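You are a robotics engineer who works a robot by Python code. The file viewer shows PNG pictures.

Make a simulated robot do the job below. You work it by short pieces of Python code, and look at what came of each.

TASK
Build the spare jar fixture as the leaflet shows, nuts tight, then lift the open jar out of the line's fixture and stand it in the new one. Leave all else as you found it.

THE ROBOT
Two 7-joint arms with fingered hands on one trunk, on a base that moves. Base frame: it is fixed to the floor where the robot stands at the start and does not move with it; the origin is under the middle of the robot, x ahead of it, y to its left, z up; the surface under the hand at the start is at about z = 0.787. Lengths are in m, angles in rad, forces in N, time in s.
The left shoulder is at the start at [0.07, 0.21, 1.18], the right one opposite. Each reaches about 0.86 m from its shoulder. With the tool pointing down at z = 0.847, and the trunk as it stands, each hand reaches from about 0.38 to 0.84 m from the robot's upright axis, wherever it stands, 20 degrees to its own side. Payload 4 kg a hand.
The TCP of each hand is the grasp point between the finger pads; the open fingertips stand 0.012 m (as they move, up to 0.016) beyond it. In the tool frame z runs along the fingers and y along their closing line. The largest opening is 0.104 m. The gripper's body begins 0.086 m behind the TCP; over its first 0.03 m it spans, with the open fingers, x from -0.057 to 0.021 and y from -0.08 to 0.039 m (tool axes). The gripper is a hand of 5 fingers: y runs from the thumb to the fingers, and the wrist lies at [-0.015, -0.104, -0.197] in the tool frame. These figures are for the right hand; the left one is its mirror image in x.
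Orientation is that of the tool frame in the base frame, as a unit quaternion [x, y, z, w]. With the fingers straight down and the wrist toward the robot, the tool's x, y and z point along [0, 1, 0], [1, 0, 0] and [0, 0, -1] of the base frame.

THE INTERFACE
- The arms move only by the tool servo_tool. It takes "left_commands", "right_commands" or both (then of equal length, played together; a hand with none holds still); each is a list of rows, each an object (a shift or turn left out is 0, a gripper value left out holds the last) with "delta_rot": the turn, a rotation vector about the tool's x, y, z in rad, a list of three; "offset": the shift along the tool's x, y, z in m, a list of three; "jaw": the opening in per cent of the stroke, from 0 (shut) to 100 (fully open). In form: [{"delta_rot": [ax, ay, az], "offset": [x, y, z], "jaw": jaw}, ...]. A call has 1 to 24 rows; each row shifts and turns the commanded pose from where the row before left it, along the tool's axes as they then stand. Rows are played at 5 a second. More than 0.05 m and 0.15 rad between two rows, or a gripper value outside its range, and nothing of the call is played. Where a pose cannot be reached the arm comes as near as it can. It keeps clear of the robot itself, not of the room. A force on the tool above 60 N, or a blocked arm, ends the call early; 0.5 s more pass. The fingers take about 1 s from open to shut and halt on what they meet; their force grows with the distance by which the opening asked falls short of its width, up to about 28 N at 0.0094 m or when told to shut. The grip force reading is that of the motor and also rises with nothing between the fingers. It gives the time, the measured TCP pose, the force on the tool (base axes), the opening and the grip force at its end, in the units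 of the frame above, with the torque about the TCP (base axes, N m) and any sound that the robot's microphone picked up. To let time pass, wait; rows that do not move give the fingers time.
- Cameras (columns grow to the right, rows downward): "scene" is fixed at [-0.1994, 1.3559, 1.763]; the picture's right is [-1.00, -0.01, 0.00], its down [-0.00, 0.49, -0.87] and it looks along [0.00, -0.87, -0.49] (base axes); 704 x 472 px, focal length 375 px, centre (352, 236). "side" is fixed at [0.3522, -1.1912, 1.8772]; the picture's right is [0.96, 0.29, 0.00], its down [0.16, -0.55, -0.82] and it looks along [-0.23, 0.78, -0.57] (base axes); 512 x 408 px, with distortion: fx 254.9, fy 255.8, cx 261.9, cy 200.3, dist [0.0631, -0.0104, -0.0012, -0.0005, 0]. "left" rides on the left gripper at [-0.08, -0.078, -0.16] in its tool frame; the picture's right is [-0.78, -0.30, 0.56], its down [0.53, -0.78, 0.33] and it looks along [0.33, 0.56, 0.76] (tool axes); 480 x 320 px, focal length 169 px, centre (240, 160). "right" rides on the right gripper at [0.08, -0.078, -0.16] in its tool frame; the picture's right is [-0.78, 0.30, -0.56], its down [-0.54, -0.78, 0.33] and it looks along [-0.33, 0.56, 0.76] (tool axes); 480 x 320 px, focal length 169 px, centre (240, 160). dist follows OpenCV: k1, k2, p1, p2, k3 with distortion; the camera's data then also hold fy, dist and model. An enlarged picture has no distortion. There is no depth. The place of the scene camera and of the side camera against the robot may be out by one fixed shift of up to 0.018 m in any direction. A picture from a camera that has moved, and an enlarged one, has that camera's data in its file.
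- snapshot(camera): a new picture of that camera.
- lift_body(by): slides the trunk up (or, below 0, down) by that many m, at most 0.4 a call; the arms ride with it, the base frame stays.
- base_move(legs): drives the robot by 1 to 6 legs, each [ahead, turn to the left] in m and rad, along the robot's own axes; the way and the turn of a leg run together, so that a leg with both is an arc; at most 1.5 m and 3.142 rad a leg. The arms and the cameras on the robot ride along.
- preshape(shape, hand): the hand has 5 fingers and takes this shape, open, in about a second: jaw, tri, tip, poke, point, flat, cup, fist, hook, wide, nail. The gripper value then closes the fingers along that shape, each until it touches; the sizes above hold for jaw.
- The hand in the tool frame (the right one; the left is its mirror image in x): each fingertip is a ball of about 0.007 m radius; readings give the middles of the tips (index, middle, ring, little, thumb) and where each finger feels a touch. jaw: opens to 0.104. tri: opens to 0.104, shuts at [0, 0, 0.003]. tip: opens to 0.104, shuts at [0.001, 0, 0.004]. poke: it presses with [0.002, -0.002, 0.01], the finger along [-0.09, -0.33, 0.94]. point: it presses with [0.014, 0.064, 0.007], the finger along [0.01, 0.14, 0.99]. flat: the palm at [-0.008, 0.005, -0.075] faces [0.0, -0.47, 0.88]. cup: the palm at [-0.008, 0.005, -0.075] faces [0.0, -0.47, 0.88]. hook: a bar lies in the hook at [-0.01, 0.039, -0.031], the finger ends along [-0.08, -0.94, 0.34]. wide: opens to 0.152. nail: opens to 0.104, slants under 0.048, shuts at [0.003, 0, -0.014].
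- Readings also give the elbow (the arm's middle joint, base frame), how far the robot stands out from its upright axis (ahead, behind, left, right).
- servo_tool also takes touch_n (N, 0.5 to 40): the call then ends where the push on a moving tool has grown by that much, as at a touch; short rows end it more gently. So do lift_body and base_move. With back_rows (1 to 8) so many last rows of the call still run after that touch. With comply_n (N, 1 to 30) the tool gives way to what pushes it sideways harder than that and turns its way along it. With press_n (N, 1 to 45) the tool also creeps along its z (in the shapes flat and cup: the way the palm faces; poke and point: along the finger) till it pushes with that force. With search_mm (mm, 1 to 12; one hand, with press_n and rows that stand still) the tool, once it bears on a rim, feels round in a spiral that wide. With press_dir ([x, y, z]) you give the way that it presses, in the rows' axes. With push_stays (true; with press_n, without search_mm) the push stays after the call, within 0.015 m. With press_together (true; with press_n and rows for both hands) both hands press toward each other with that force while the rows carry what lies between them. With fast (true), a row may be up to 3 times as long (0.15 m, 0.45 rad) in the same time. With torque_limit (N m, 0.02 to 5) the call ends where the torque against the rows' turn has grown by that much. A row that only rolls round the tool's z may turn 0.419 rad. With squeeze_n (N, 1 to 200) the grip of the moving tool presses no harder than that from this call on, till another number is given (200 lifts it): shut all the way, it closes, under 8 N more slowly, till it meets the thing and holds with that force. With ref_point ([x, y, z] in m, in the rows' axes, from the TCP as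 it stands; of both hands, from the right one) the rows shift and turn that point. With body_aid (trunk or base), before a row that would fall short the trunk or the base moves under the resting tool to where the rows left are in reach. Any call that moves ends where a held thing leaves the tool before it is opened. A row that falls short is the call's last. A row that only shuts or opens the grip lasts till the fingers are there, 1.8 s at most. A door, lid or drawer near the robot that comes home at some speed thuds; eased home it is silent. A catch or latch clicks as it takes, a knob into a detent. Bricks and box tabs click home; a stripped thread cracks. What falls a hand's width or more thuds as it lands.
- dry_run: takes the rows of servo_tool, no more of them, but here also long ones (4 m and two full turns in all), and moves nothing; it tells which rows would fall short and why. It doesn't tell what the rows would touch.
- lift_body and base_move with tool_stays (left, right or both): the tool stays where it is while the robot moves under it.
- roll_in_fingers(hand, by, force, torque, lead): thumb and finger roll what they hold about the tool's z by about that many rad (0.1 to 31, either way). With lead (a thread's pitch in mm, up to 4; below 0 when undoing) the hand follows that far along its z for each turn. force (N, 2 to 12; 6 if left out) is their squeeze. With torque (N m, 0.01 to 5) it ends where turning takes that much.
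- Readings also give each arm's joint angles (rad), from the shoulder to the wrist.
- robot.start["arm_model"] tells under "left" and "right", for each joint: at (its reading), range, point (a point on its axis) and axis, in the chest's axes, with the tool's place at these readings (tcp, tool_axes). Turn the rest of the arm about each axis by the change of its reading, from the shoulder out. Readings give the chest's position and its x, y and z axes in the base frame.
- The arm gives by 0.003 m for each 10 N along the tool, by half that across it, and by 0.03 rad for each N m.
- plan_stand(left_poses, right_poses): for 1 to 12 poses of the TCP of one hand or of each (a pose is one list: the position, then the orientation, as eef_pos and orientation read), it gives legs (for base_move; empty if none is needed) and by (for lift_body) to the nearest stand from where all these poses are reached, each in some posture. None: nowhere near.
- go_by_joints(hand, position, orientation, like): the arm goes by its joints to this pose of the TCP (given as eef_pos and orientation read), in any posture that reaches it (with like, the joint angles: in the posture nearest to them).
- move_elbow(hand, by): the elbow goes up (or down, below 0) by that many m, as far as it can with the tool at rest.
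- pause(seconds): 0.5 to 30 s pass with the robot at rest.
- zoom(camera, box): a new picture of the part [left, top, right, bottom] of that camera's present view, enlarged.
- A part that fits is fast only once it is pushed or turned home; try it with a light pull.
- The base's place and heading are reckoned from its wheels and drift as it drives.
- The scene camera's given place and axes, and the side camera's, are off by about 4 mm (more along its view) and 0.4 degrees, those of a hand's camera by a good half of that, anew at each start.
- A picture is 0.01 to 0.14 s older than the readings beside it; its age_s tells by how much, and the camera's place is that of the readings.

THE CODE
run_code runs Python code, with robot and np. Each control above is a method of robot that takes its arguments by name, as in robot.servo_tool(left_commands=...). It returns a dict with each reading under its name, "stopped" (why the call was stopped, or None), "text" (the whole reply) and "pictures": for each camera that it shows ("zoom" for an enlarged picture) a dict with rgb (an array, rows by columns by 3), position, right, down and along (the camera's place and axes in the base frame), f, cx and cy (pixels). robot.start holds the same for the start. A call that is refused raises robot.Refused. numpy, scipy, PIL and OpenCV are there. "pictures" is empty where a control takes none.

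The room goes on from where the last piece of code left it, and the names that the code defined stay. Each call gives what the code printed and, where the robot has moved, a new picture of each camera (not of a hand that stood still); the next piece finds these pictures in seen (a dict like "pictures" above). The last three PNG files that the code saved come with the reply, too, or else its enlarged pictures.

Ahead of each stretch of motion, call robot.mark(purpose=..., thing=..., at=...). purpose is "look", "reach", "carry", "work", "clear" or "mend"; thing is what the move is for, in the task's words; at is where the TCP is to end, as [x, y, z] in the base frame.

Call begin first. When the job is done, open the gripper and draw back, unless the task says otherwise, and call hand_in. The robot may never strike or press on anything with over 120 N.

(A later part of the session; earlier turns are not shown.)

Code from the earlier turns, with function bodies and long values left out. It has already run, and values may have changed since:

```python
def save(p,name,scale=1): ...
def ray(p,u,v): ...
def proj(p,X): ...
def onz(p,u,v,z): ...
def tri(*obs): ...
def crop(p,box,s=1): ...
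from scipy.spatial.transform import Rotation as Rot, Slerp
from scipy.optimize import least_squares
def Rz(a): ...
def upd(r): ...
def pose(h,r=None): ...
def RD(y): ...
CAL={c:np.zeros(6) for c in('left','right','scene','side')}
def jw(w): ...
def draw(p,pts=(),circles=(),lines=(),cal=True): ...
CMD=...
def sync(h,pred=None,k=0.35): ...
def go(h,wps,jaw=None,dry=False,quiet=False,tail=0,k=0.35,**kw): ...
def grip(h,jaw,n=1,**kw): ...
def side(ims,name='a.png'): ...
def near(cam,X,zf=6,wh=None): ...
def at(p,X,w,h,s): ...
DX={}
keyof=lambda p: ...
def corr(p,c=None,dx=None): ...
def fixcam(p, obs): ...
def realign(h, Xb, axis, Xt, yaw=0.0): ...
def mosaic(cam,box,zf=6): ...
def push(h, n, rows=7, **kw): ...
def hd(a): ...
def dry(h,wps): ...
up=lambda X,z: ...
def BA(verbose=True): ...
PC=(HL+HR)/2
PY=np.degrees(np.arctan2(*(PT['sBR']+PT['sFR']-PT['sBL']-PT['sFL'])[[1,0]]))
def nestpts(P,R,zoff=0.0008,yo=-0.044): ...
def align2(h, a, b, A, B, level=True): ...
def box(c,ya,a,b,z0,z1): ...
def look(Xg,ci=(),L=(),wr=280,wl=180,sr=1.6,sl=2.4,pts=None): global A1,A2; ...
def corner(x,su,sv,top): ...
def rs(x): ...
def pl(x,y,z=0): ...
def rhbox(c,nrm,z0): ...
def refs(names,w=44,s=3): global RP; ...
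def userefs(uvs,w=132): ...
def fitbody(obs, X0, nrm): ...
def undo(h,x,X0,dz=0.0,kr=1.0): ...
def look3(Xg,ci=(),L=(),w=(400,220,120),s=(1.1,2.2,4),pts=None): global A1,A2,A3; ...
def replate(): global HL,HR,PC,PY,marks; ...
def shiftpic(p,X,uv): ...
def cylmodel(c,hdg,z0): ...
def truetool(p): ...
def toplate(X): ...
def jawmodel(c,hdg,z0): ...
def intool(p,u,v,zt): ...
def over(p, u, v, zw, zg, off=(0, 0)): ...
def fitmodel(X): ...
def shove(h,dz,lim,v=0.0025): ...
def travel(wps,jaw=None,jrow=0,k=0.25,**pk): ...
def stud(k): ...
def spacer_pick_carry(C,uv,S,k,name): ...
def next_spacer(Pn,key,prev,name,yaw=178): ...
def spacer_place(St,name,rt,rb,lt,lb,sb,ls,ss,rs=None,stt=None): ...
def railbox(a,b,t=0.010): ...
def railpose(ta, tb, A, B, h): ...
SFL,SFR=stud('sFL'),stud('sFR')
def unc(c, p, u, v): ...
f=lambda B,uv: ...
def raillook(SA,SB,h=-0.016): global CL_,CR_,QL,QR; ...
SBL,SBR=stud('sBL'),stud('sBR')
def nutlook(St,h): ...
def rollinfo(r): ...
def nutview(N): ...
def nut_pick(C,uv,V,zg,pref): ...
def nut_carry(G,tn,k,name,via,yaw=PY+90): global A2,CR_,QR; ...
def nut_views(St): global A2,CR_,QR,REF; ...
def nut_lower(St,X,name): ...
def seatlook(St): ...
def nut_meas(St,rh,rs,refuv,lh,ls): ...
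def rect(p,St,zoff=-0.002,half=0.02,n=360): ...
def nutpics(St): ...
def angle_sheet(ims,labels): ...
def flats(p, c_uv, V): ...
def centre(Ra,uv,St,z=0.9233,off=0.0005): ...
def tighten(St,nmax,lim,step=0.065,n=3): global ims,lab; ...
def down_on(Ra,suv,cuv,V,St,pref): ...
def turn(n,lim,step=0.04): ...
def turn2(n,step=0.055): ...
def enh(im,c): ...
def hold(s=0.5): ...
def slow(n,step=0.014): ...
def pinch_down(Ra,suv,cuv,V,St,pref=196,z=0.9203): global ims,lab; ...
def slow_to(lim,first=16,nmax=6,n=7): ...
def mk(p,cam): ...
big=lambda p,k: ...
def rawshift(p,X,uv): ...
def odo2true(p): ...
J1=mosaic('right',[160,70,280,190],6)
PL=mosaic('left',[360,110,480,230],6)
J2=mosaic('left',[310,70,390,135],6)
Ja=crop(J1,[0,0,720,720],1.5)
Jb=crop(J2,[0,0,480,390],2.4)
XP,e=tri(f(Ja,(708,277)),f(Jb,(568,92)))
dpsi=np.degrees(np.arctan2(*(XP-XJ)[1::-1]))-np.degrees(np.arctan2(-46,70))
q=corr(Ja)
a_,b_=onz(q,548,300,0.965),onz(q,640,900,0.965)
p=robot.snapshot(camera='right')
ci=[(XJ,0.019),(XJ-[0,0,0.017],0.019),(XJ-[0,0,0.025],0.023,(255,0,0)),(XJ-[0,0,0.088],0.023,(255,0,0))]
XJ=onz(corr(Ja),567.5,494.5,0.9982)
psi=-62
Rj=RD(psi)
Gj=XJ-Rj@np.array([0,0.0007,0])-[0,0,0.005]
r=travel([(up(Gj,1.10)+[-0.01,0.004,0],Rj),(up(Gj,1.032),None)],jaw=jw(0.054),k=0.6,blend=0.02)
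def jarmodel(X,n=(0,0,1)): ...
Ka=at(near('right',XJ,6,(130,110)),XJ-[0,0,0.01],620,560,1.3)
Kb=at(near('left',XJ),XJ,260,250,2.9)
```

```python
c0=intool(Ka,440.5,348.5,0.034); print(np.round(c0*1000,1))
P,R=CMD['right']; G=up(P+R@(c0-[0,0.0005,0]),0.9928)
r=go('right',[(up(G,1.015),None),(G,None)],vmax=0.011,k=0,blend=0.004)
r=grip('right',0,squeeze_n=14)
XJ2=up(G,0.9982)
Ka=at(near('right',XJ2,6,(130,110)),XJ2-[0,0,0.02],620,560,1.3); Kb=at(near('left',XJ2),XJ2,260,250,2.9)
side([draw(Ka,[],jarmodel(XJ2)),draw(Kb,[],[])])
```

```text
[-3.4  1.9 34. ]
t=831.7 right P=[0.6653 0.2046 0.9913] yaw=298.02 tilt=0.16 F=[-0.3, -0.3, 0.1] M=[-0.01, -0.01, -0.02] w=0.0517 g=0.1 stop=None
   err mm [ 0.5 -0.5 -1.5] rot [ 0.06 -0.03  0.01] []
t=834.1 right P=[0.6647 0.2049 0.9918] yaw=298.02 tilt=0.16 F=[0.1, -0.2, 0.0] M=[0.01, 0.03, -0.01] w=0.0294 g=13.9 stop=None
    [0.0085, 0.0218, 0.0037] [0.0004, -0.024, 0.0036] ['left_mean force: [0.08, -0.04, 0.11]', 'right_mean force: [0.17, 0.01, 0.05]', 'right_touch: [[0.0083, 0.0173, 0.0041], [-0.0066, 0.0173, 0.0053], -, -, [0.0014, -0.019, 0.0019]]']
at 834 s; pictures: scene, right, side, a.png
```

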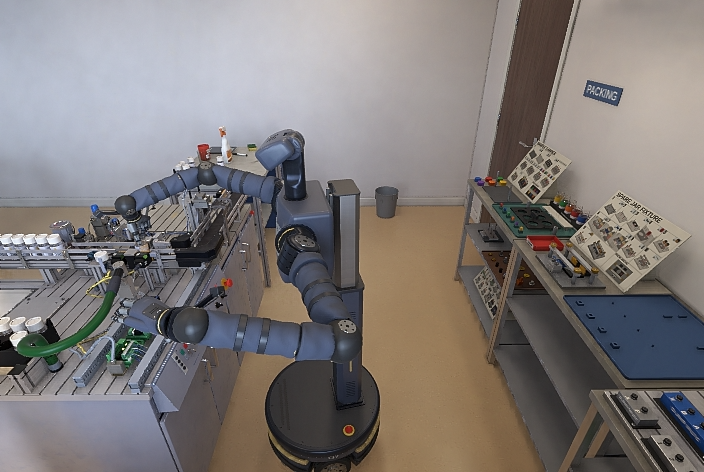

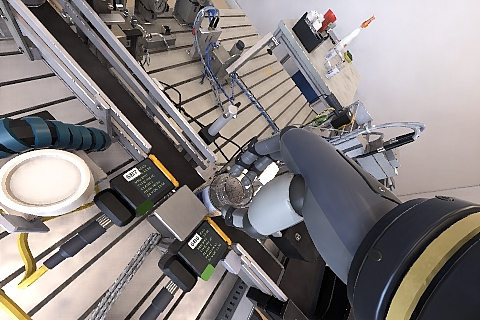

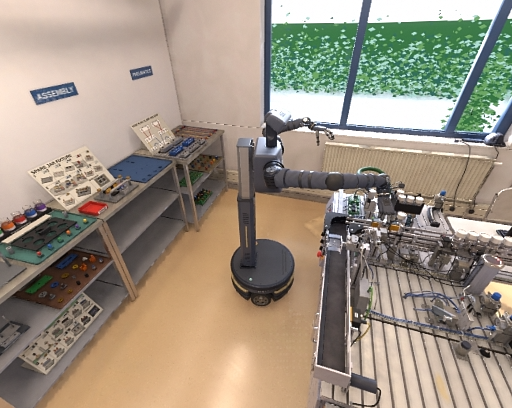

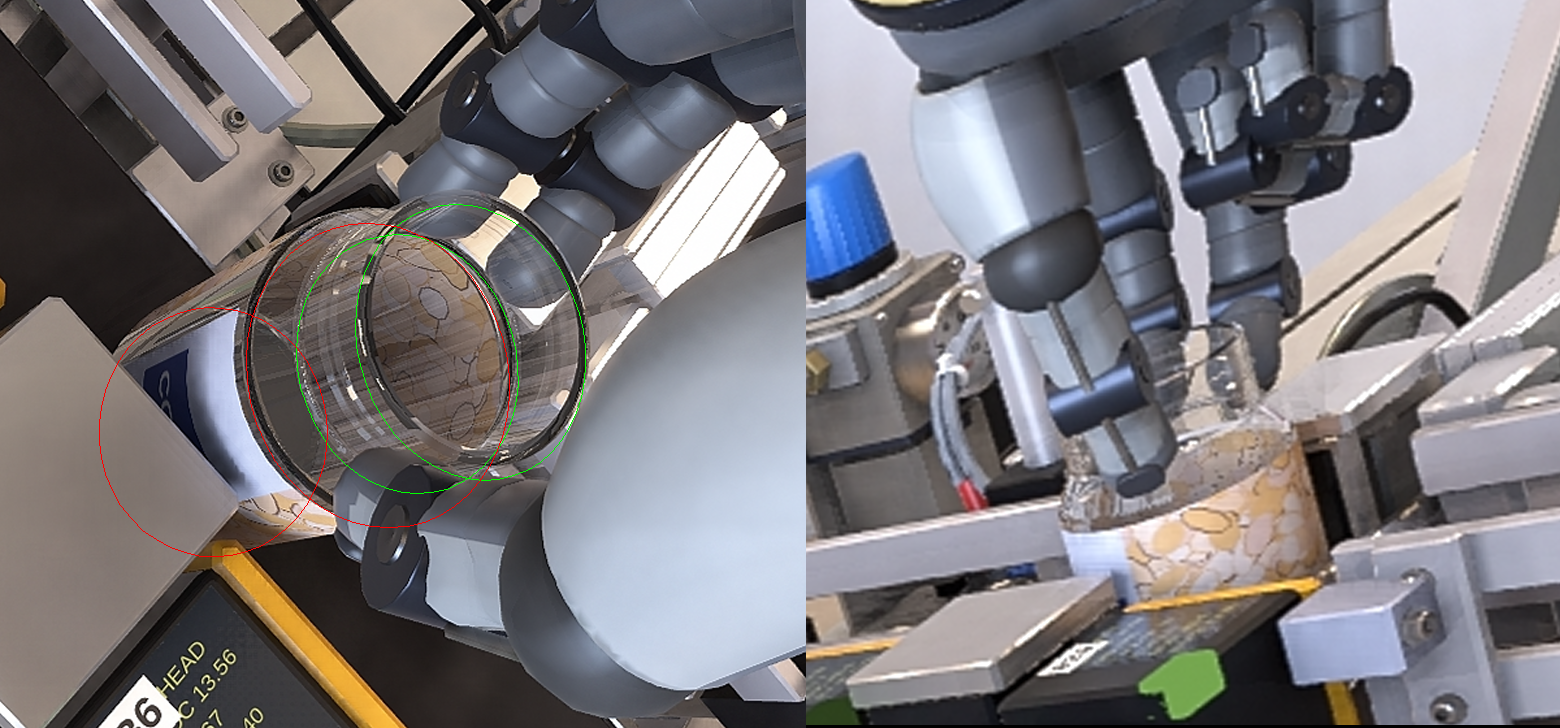

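```python
robot.mark(purpose='carry',thing='open jar',at=[-1.118,-0.007,0.938])
r=go('right',[(up(G,1.012),None)],vmax=0.005,touch_n=6,k=0); print(r.get('right_touch'))
if not r['stopped']:
    Wj=np.array([0.36,0.482,1.135]); d_=dry('right',[(up(G,1.125),None),(Wj,RD(24))])
    if 'every row is in reach' in d_['text']:
        r=go('right',[(up(G,1.13),None),(Wj,RD(24))],vmax=0.026,wmax=0.1,blend=0.025,k=0.5); print(r['right_elbow'],r['stands out'])
Pj=pose('right')[0]; XJ2=Pj+[0,0,0.0064]
Ka=at(near('right',XJ2-[0,0,0.03],6,(130,110)),XJ2-[0,0,0.03],620,560,1.3); Kb=at(near('left',XJ2-[0,0,0.04]),XJ2-[0,0,0.04],330,310,2.3)
side([draw(Ka,[],jarmodel(XJ2)),draw(Kb,[],jarmodel(XJ2))])
```

```text
t=835.6 right P=[0.6651 0.2044 1.0128] yaw=298.02 tilt=0.16 F=[0.1, -0.5, -1.1] M=[0.01, -0.02, 0.03] w=0.0294 g=14.1 stop=None
   err mm [ 0.3 -0.7  0.8] rot [ 0.06 -0.03  0.01] ['right_touch: [[0.0082, 0.0174, 0.0042], [-0.0066, 0.0174, 0.0055], -, -, [0.0011, -0.0192, 0.0025]]']
[[0.0082, 0.0174, 0.0042], [-0.0066, 0.0174, 0.0055], None, None, [0.0011, -0.0192, 0.0025]]
every row is in reach
right fingertips at the last pose, as now bent (base frame): [[0.377, 0.499, 1.13], [0.383, 0.482, 1.13], [0.367, 0.458, 1.2], [0.37, 0.446, 1.205], [0.339, 0.472, 1.131]]
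t=840.5 right P=[0.3619 0.4817 1.133 ] yaw=23.83 tilt=0.34 F=[-0.1, 1.0, -0.1] M=[0.02, 0.0, 0.03] w=0.0289 g=14.0 stop=None
   err mm [ 1.9 -0.3 -2. ] rot [-0.29  0.19 -0.17] ['right_touch: [[0.0082, 0.0172, 0.0037], [-0.0062, 0.0158, 0.0051], -, -, [0.0013, -0.0189, 0.0026]]']
[0.3444, 0.1267, 1.3471] [0.549, 0.27, 0.613, 0.361]
at 840 s; pictures: scene, right, side, a.png
```

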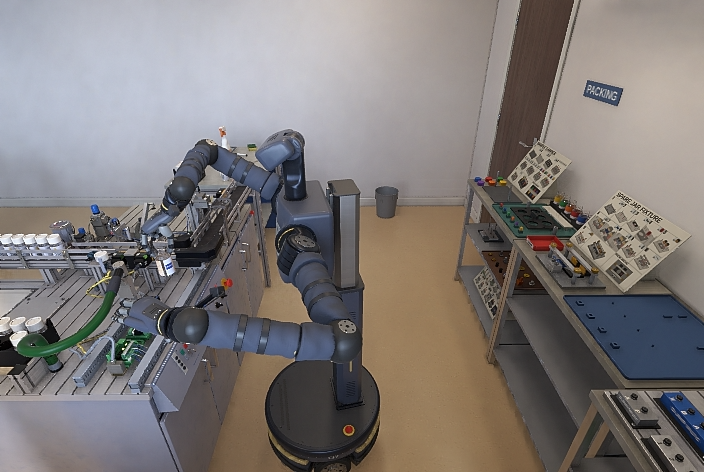

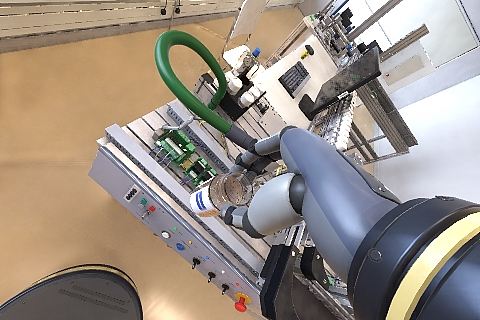

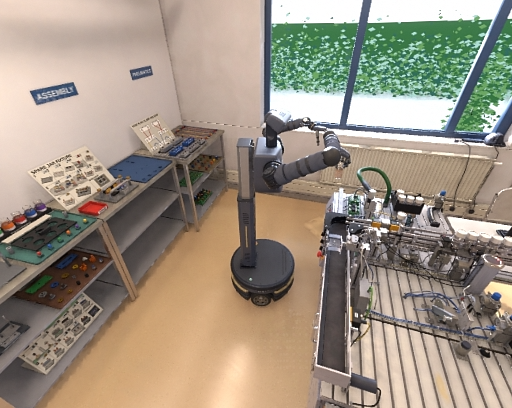

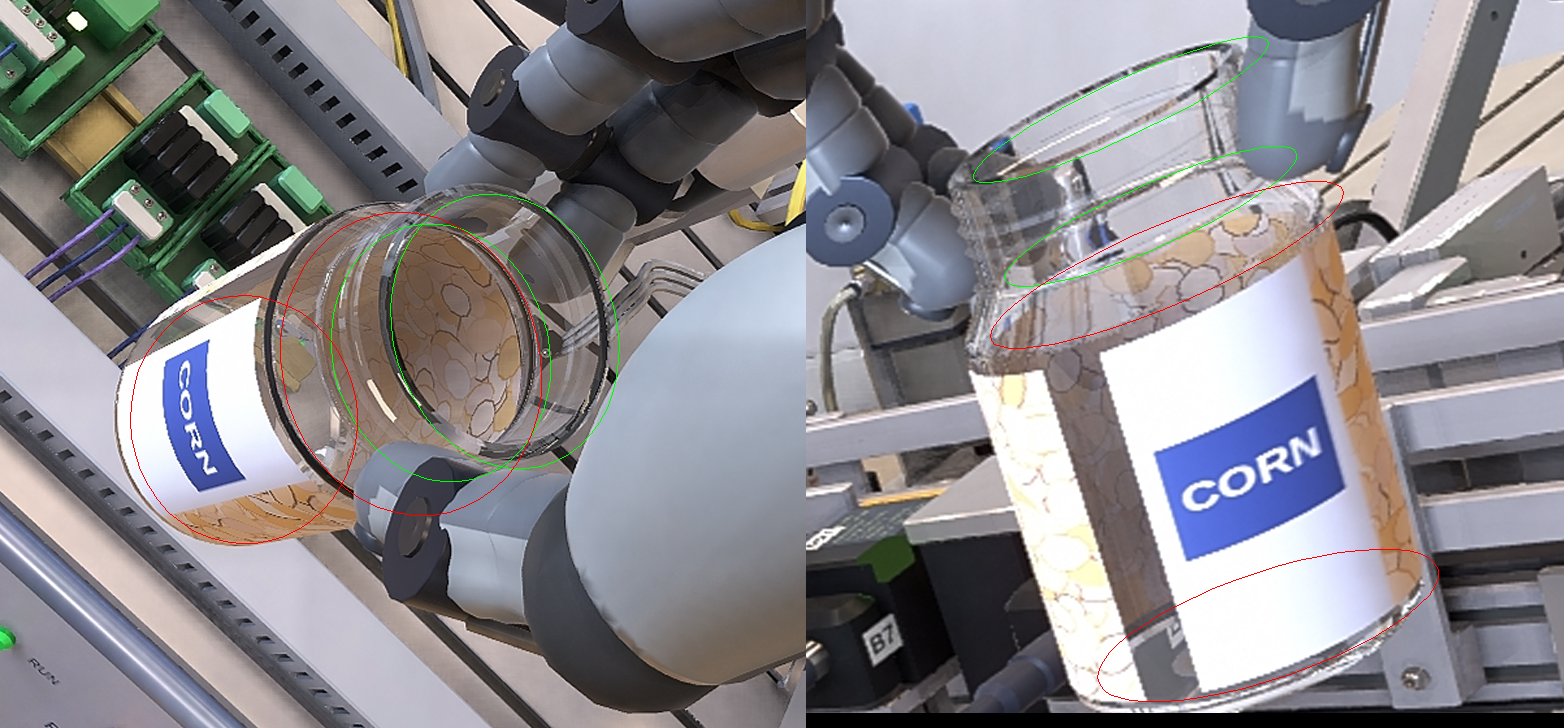

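```python
r=upd(robot.base_move(legs=[[-0.587,0],[0,2.862]])); print(r['stopped'],r['robot x, y, heading'],r['right_eef_pos'],r['left_eef_pos'],r.get('right_touch'),r['right_gripper_width'])
sync('right'); sync('left')
QR=mosaic('right',[100,110,300,290],6); save(QR,'a.png')
QL=mosaic('left',[290,100,450,250],6); save(QL,'b.png')
```

```text
None [-0.6407, 0.0702, -3.027] [-1.1267, -0.0127, 1.1335] [-1.0368, -0.3694, 1.1458] [[0.0078, 0.0179, 0.0035], [-0.006, 0.0165, 0.0046], None, None, [0.0009, -0.0175, 0.0034]] 0.0275
at 850 s; pictures: scene, right, left, side, a.png, b.png
```

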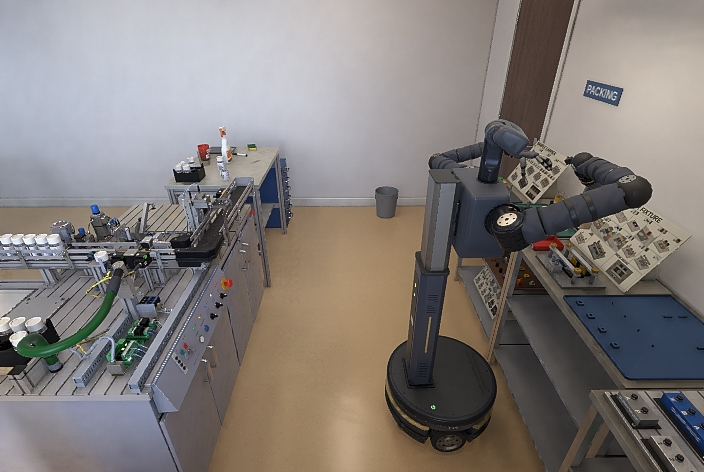

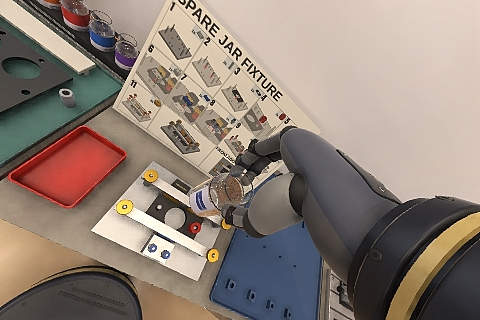

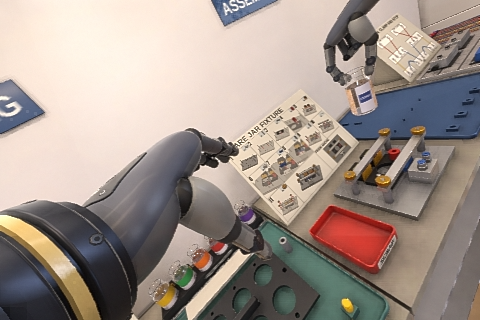

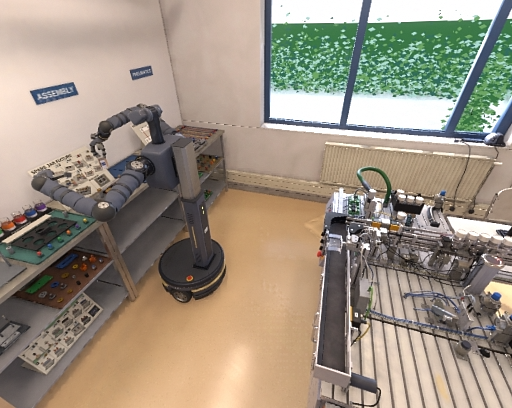

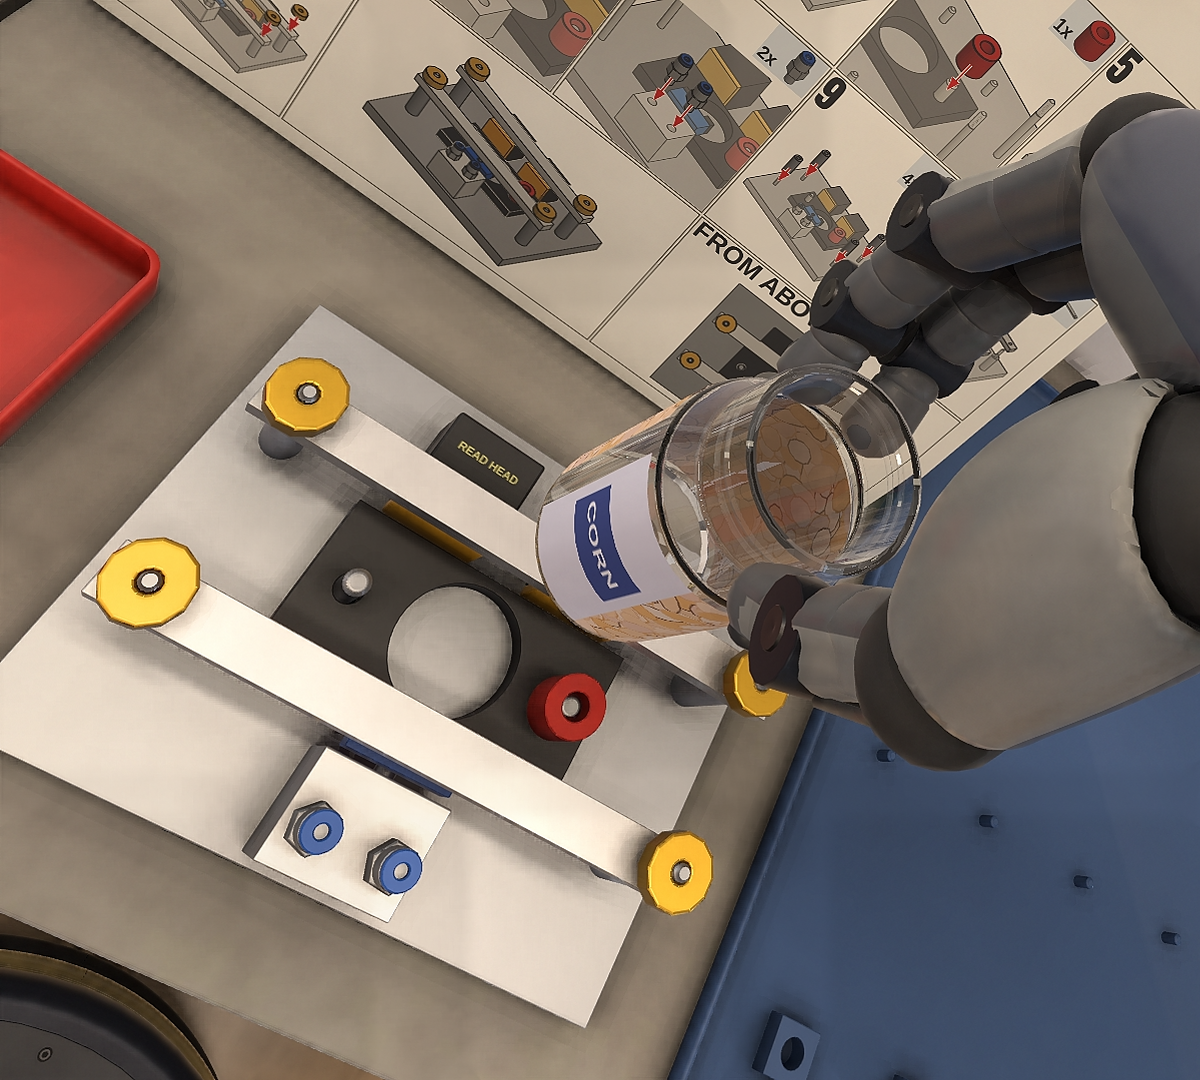

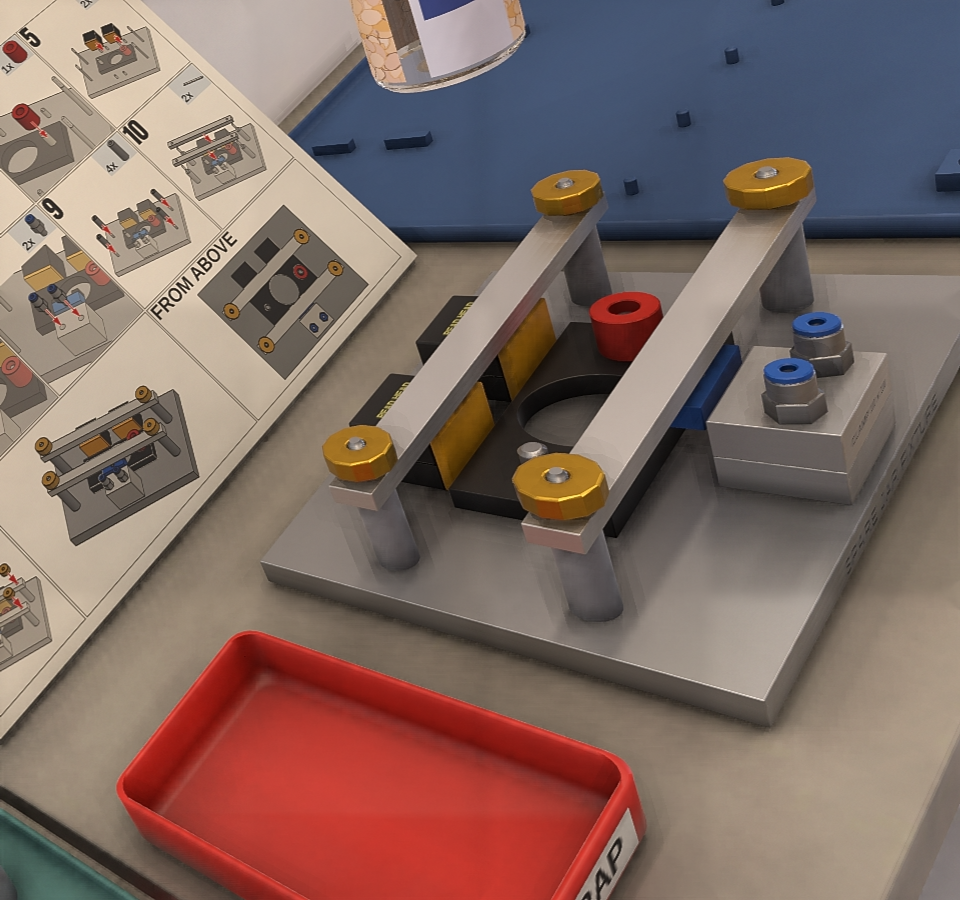

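```python
loc={k:toplate(v) for k,v in dict(SBL=SBL,SFL=SFL,SBR=SBR,SFR=SFR).items()}; print(loc)
PC0,PY0=PC.copy(),PY
oR=[('SBL',310,392),('SFL',150,580),('SFR',683,873)]; oL=[('SBL',355,442),('SFL',557,473),('SBR',563,182),('SFR',766,171)]
def world(x,k): return np.array([x[0],x[1],PC0[2]])+Rz(np.radians(x[2]))@(loc[k]/1000)
def res(x):
    o=[]
    for p,ob,dx in((QR,oR,x[3:9]),(QL,oL,x[9:15])):
        q=corr(p,CAL[p['cam']],dx); o+=[(proj(q,world(x,k))-[u+.5,v+.5])/1.0 for k,u,v in ob]
        o.append(dx/np.r_[[0.0008]*3,[0.003]*3])
    return np.concatenate(o)
s_=least_squares(res,np.r_[PC0[0],PC0[1],PY0,np.zeros(12)],x_scale=np.r_[0.001,0.001,0.1,[0.001]*12]); x=s_.x; print(np.round(x[:3],4),np.round(x[3:]*1000,1),np.round(s_.fun,1))
PC=np.array([x[0],x[1],PC0[2]]); PY=x[2]; SBL,SFL,SBR,SFR=[world(x,k) for k in('SBL','SFL','SBR','SFR')]
DX[keyof(QR)]=x[3:9]; DX[keyof(QL)]=x[9:15]
print(pl(0,0,0),PC)
ci=[(pl(0,0,12),0.0245),(pl(0,0,0),0.0245,(255,255,0))]+[(s,0.002,(255,0,0)) for s in(SBL,SFL,SBR,SFR)]
side([draw(crop(QR,[330,520,630,800],2.6),[],ci),draw(crop(QL,[440,290,740,570],2.6),[],ci)])
```

```text
{'SBL': array([-97.9,  34.7,  70.2]), 'SFL': array([-97.9, -35.2,  70.1]), 'SBR': array([98.1, 34.7, 70.1]), 'SFR': array([ 98.3, -35.2,  69.9])}
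[-1.1189 -0.0035 95.3268] [ 0.2 -0.2  0.8  1.  -0.2  2.1 -0.2  0.2 -0.  -0.   0.3 -1.8] [-0.6 -0.4 -0.2 -0.   0.9  0.3  0.2 -0.2  1.   0.3 -0.1  0.7  0.3 -0.1 -0.4 -0.1  0.8  0.  -0.4  0.1 -0.2  0.2 -0.  -0.   0.1 -0.6]
[-1.1189 -0.0035  0.8556] [-1.1189 -0.0035  0.8556]
at 850 s; pictures: a.png
```

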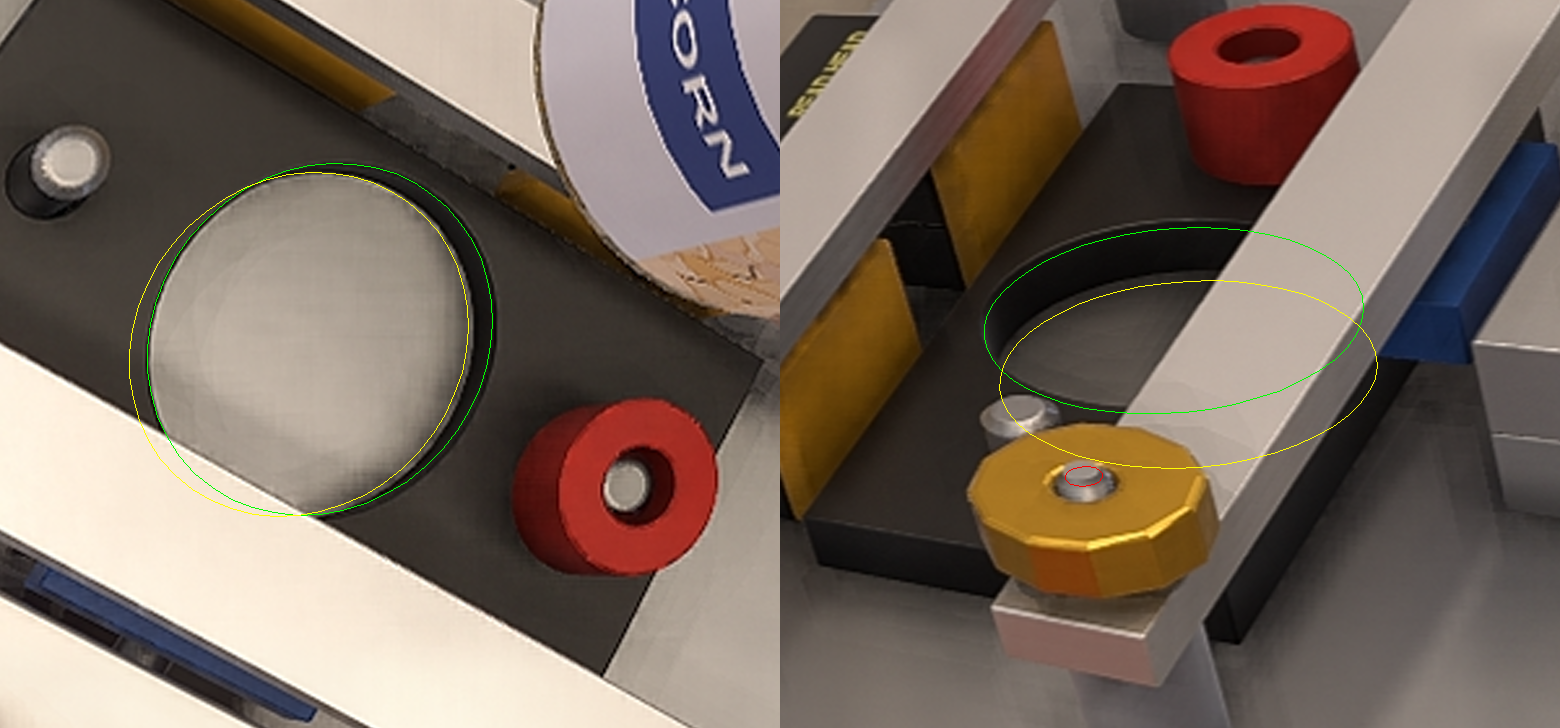

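```python
Pj=pose('right')[0]; XJ2=Pj+[0,0,0.0064]
QL2=mosaic('left',[320,55,400,130],6); print(keyof(QL2)==keyof(QL))
Ka=crop(QR,[510,340,950,670],2); Kb=crop(QL2,[100,40,400,400],2.2)
side([Ka,Kb]); print(Ka['rgb'].shape)
```

```text
True
(660, 880, 3)
at 850 s; pictures: a.png
```

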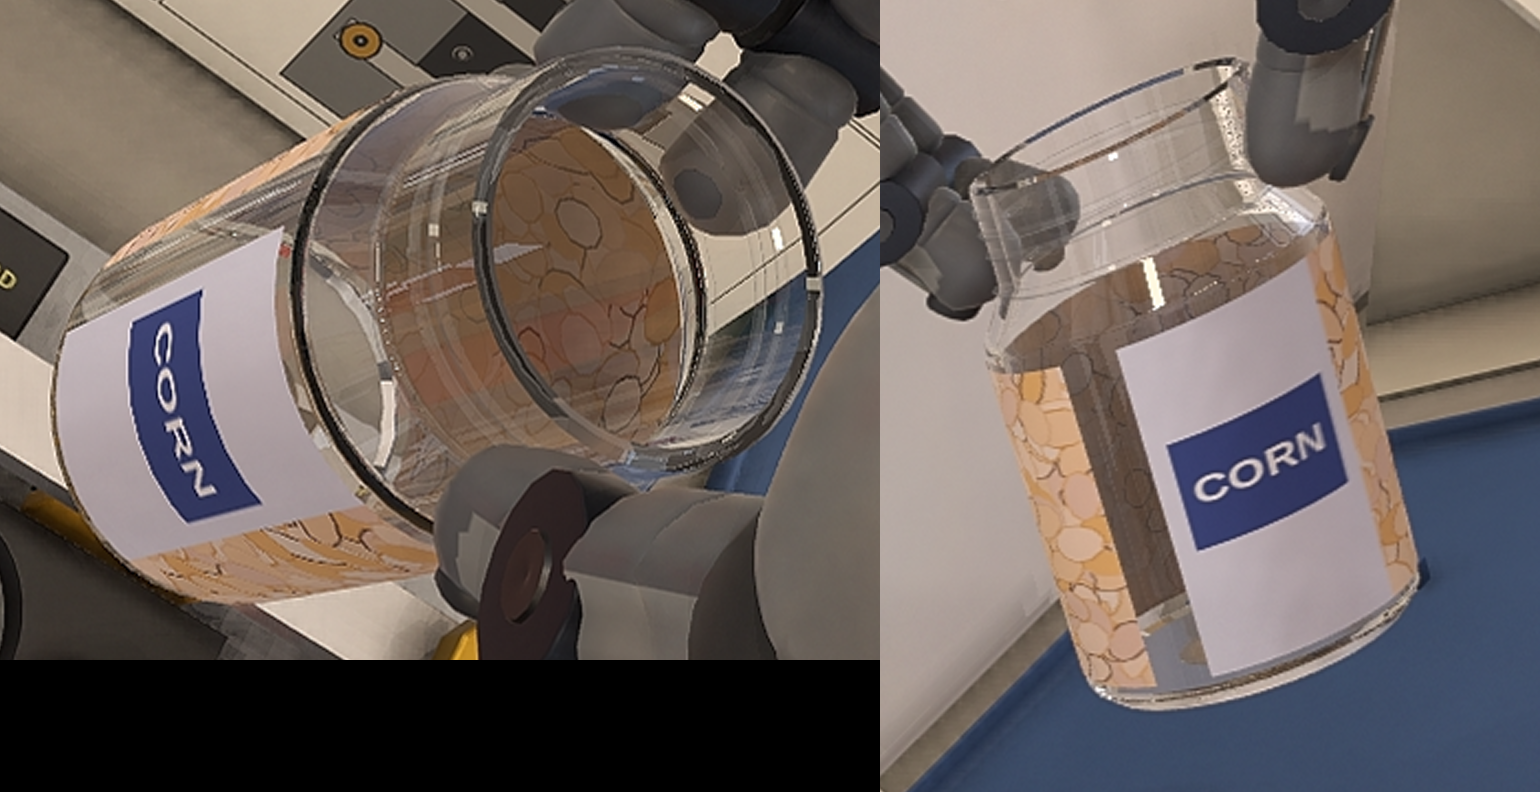

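```python
def jarfit(obs,B0,r0=None,H0=None,n0=None):
    # obs: (picture, kind, [(u,v)..]); kinds: side, bot, mouth
    def unp(x):
        n=np.array([x[3],x[4],1.]); n/=np.linalg.norm(n); return x[:3],n,(r0 or x[5]),(H0 or x[6]),x[7]
    def res(x):
        B,n,r,H,rm=unp(x); o_=[]
        for p,kind,P_ in obs:
            q=corr(p)
            for u,v in P_:
                o,d=ray(q,u+.5,v+.5)
                if kind=='side':
                    c=np.cross(d,n); c/=np.linalg.norm(c); o_.append(abs((B-o)@c)-r)
                else:
                    C_,rr=(B+0.001*n,r-0.0006) if kind=='bot' else (B+H*n,rm)
                    a=np.linspace(0,2*np.pi,721); e1=np.cross(n,[0,1,0]); e1/=np.linalg.norm(e1); e2=np.cross(n,e1)
                    W_=C_+rr*(np.outer(np.cos(a),e1)+np.outer(np.sin(a),e2))-o; D=np.linalg.norm(np.cross(W_,d),axis=1); i=D.argmin()
                    t=(C_-o)@n/(d@n); sg=np.sign(np.linalg.norm(o+t*d-C_)-rr); tg=W_[(i+1)%720]-W_[i-1]; c=np.cross(d,tg); c/=np.linalg.norm(c); o_.append(sg*abs(W_[i]@c))
        o_+=[(x[5]-0.0235)*0.01,(x[6]-0.088)*0.01,(x[7]-0.0195)*0.05]
        if n0 is not None: o_+=list((x[3:5]-n0[:2])*0.03)
        return np.array(o_)*1000
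    s=least_squares(res,np.r_[B0,0,0,0.0235,0.088,0.0195],x_scale=[.001]*3+[.01]*2+[.001]*3,diff_step=None,loss='soft_l1',f_scale=0.3)
    B,n,r,H,rm=unp(s.x); print('bottom',toplate(B),'tilt deg (plate x,y)',np.round(np.degrees([n@hd(PY),n@hd(PY+90)]),2),'r',round(r*1000,2),'H',round(H*1000,1),'rm',round(rm*1000,1),'rms',round(np.sqrt((s.fun**2).mean()),2))
    return B,n,r,H
def jardraw(p,B,n,r,H,extra_=()):
    a=np.linspace(0,2*np.pi,49); e1=np.cross(n,[0,1,0]); e1/=np.linalg.norm(e1); e2=np.cross(n,e1); c=np.outer(np.cos(a),e1)+np.outer(np.sin(a),e2)
    return draw(p,[],list(extra_),[B+0.001*n+(r-0.0006)*c,B+(H-0.026)*n+r*c,B+H*n+0.0195*c])
L8=lambda P_:[(u-880,v) for u,v in P_]
obsJ=[(Ka,'side',[(115,257),(230,183),(345,115),(260,601),(340,587),(430,572)]),(Ka,'bot',[(51,400),(62,335),(68,487),(110,552),(170,595),(85,288)]),
 (Ka,'mouth',[(472,235),(490,130),(560,60),(630,45),(720,80),(795,170),(824,290),(805,385),(740,455),(570,435),(500,340)]),
 (Kb,'side',L8([(993,380),(1035,520),(1080,668),(1340,255),(1378,400),(1418,560)])),(Kb,'bot',L8([(1110,703),(1170,712),(1270,692),(1350,657),(1405,612)])),(Kb,'mouth',L8([(970,190),(1245,62),(1100,97)]))]
Bj,nj,rj,Hj=jarfit(obsJ,Pj-[0,0,0.082]); print(np.round((Bj-truetool(QR)[0])*1000,1))
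side([jardraw(Ka,Bj,nj,rj,Hj),jardraw(Kb,Bj,nj,rj,Hj)])
```

```text
bottom [-13.7   7.6 195.2] tilt deg (plate x,y) [0.23 0.03] r 23.57 H 93.1 rm 18.7 rms 0.28
[  1.8  -3.6 -82. ]
at 850 s; pictures: a.png
```

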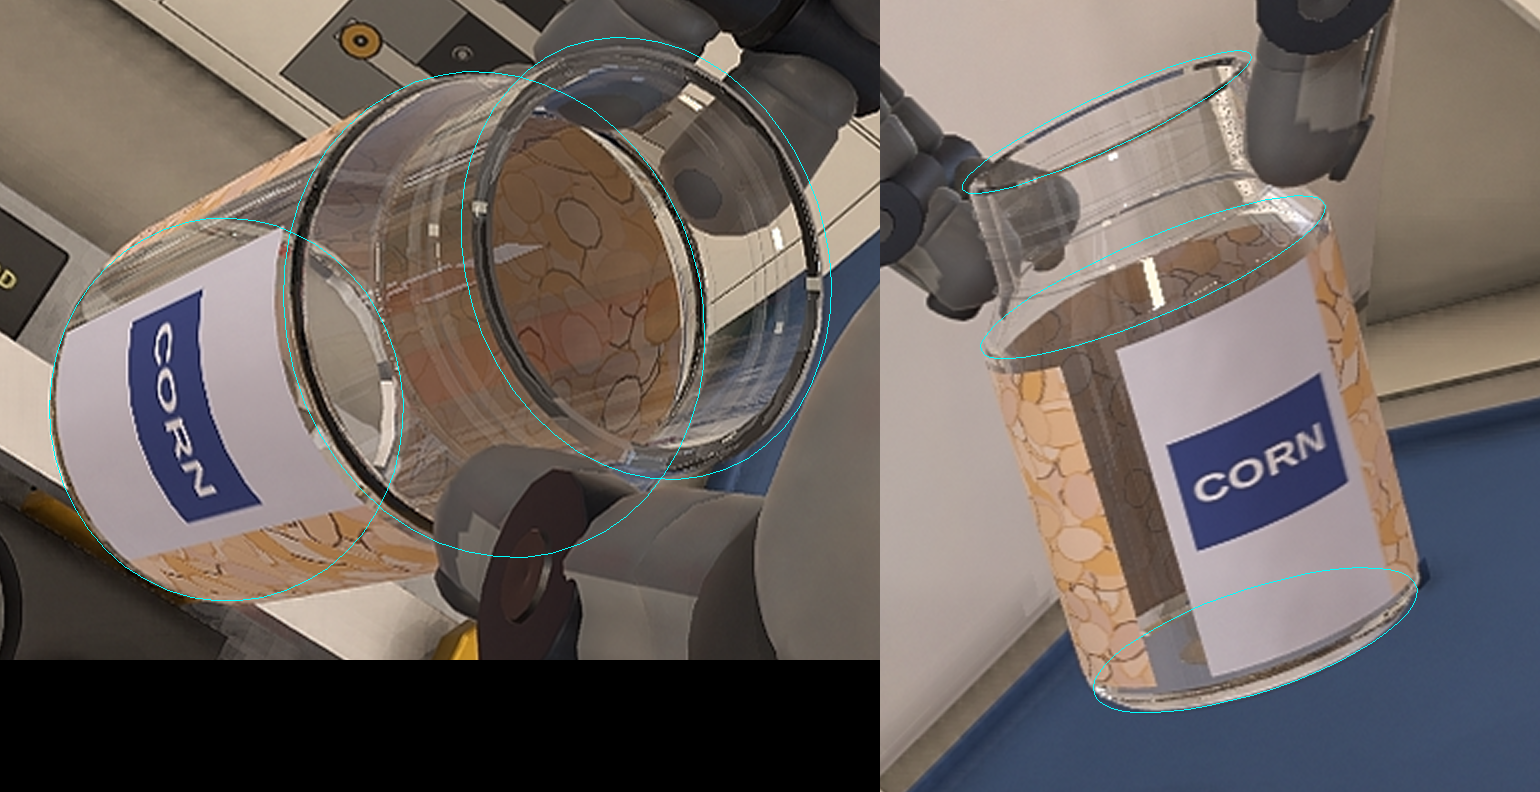

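```python
Pt,Rt=truetool(QR); P,R=CMD['right']; print(np.round((Pt-P)*1000,1),np.round(np.degrees(Rot.from_matrix(Rt@R.T).as_rotvec()),2))
CMD['right']=(Pt,Rot.from_rotvec(0.6*Rot.from_matrix(Rt@R.T).as_rotvec()).as_matrix()@R)
HC=pl(0.6,0,0)
Pn,Rn=realign('right',Bj,nj*[0.5,0.5,1],HC+[0,0,0.062])
robot.mark(purpose='carry',thing='open jar',at=(Pn-[0,0,0.062]).tolist())
r=go('right',[(Pn+[0,0,0.05],Rn),(Pn,None)],vmax=0.022,blend=0.012,k=0)
QR=mosaic('right',[60,80,290,300],6); QL=mosaic('left',[330,95,440,200],6)
ci=[(pl(0.6,0,12),0.0245)]+[(s,0.002,(255,0,0)) for s in(SBL,SFL,SBR,SFR)]
Bp=HC+[0,0,0.062]
Ka=at(QR,Bp+[0,0,0.035],520,400,1.7); Kb=at(QL,Bp+[0,0,0.03],260,340,2.3)
side([jardraw(Ka,Bp,np.array([0,0,1.]),rj,Hj,ci),jardraw(Kb,Bp,np.array([0,0,1.]),rj,Hj,ci)],'a.png'); print(Ka['rgb'].shape)
CR_=[at(QR,s,120,120,2) for s in(SBL,SFL,SFR)]; CL_=[at(QL,s,60,60,4) for s in(SBL,SFL,SFR)]
side([draw(c,[],ci) for c in CR_+CL_],'b.png')
```

```text
[-0.3 -1.5 -0.7] [0.03 0.   0.07]
t=852.5 right P=[-1.1191  0.0028  1.0013] yaw=189.82 tilt=0.11 F=[0.3, -0.2, -0.7] M=[-0.03, 0.0, 0.0] w=0.0275 g=13.5 stop=None
   err mm [1.6 2.2 1.7] rot [-0.2  -0.12 -0.04] ['right_touch: [[0.008, 0.0187, 0.0038], [-0.0064, 0.0173, 0.0052], -, -, [0.0015, -0.0182, 0.0032]]']
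(680, 884, 3)
at 853 s; pictures: scene, right, side, a.png, b.png
```

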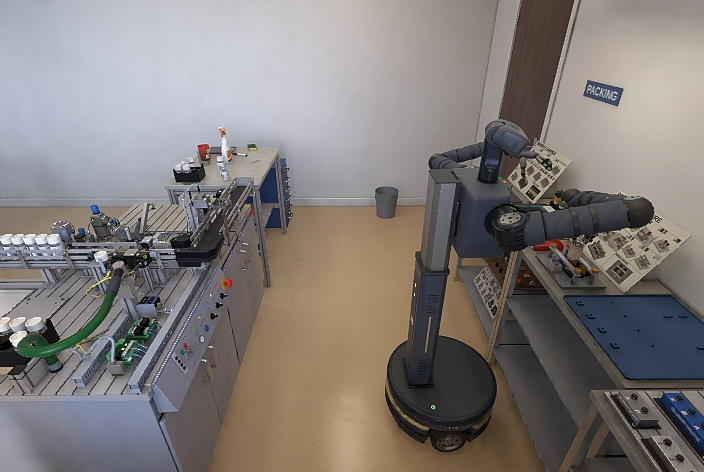

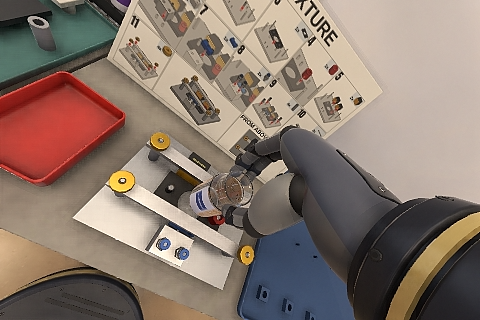

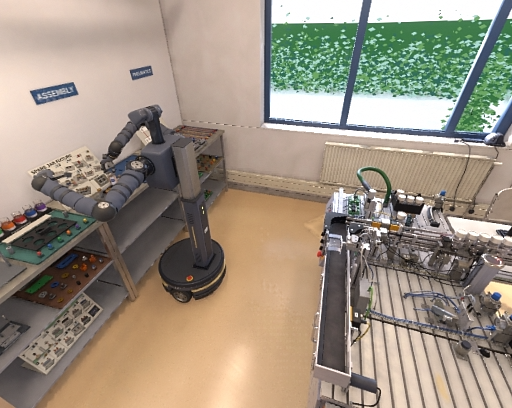

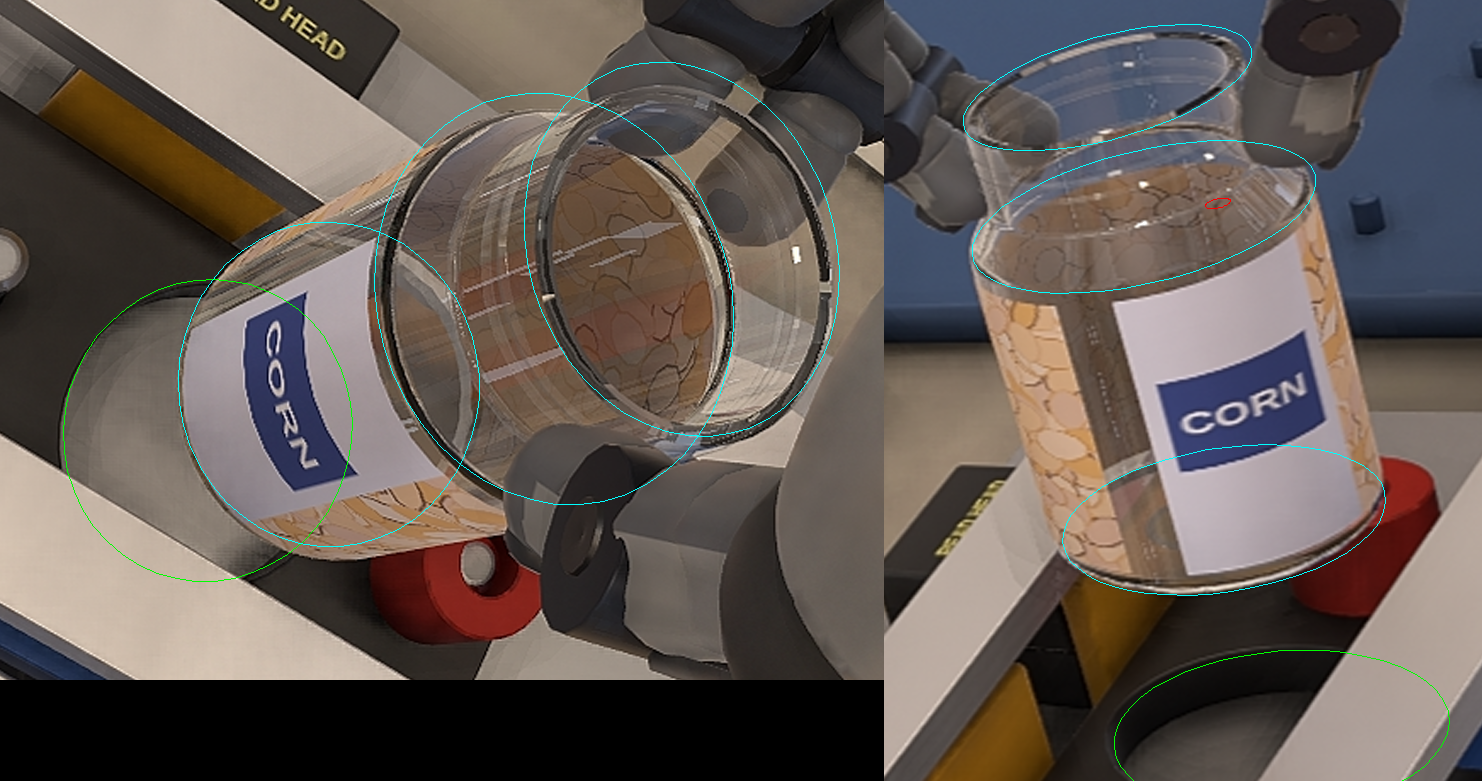

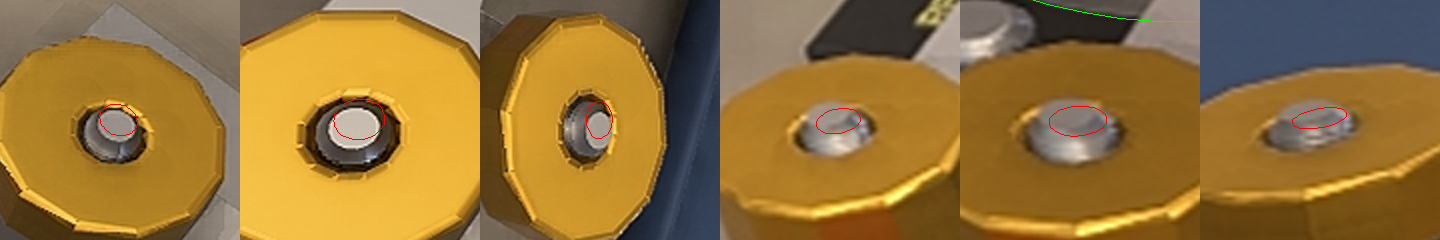

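```python
fixcam(QR,[(s,*unc(c,QR,*uv)) for s,c,uv in zip((SBL,SFL,SFR),CR_,[(117,127),(113,129),(118,128)])])
fixcam(QL,[(s,*unc(c,QL,*uv)) for s,c,uv in zip((SBL,SFL,SFR),CL_,[(112,118),(110,118),(110,116)])])
L8=lambda P_:[(u-884,v) for u,v in P_]
obsJ=[(Ka,'side',[(232,262),(330,200),(445,135),(370,558),(440,547),(505,534)]),(Ka,'bot',[(181,385),(190,330),(197,460),(235,517),(290,553),(210,290)]),
 (Ka,'mouth',[(538,250),(555,165),(610,103),(670,87),(745,118),(810,197),(832,290),(818,370),(765,432),(700,447),(620,410),(562,335)]),
 (Kb,'side',L8([(975,280),(1015,420),(1053,545),(1318,205),(1348,335),(1381,480)])),(Kb,'bot',L8([(1085,574),(1150,594),(1230,590),(1310,566),(1365,528)])),(Kb,'mouth',L8([(970,122),(1240,50),(1110,36)]))]
Bj,nj,rj,Hj=jarfit(obsJ,Bp); print(np.round((Bj-truetool(QR)[0])*1000,1))
hp=[onz(corr(Ka),u+.5,v+.5,PC[2]+0.012) for u,v in[(60,435),(72,365),(110,315),(170,284),(260,578)]]+[onz(corr(Kb),u+.5,v+.5,PC[2]+0.012) for u,v in L8([(1109,740),(1140,695),(1210,658),(1300,644)])]
hp=np.array([toplate(h_)[:2] for h_ in hp]); sh=least_squares(lambda x:np.linalg.norm(hp-x[:2],axis=1)-x[2],[0,0,24.5]); print('hole',np.round(sh.x,2),np.round(sh.fun,1))
ci=[(pl(sh.x[0],sh.x[1],12),sh.x[2]/1000)]
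side([jardraw(Ka,Bj,nj,rj,Hj,ci),jardraw(Kb,Bj,nj,rj,Hj,ci)],'a.png')
```

```text
fix right [-0.7 -0.2  0.  -0.3  0.8  0.1] rms 0.42
fix left [ 0.2  0.  -0.1 -0.2 -0.6 -0.6] rms 0.06
bottom [ 1.6  0.6 61.5] tilt deg (plate x,y) [ 0.41 -0.18] r 23.92 H 92.2 rm 18.5 rms 0.29
[  0.6  -3.2 -82.3]
hole [ 0.61 -0.07 25.28] [-0.7  0.4  0.5  0.4 -0.4 -0.5 -0.9  0.3  0.8]
at 853 s; pictures: a.png
```

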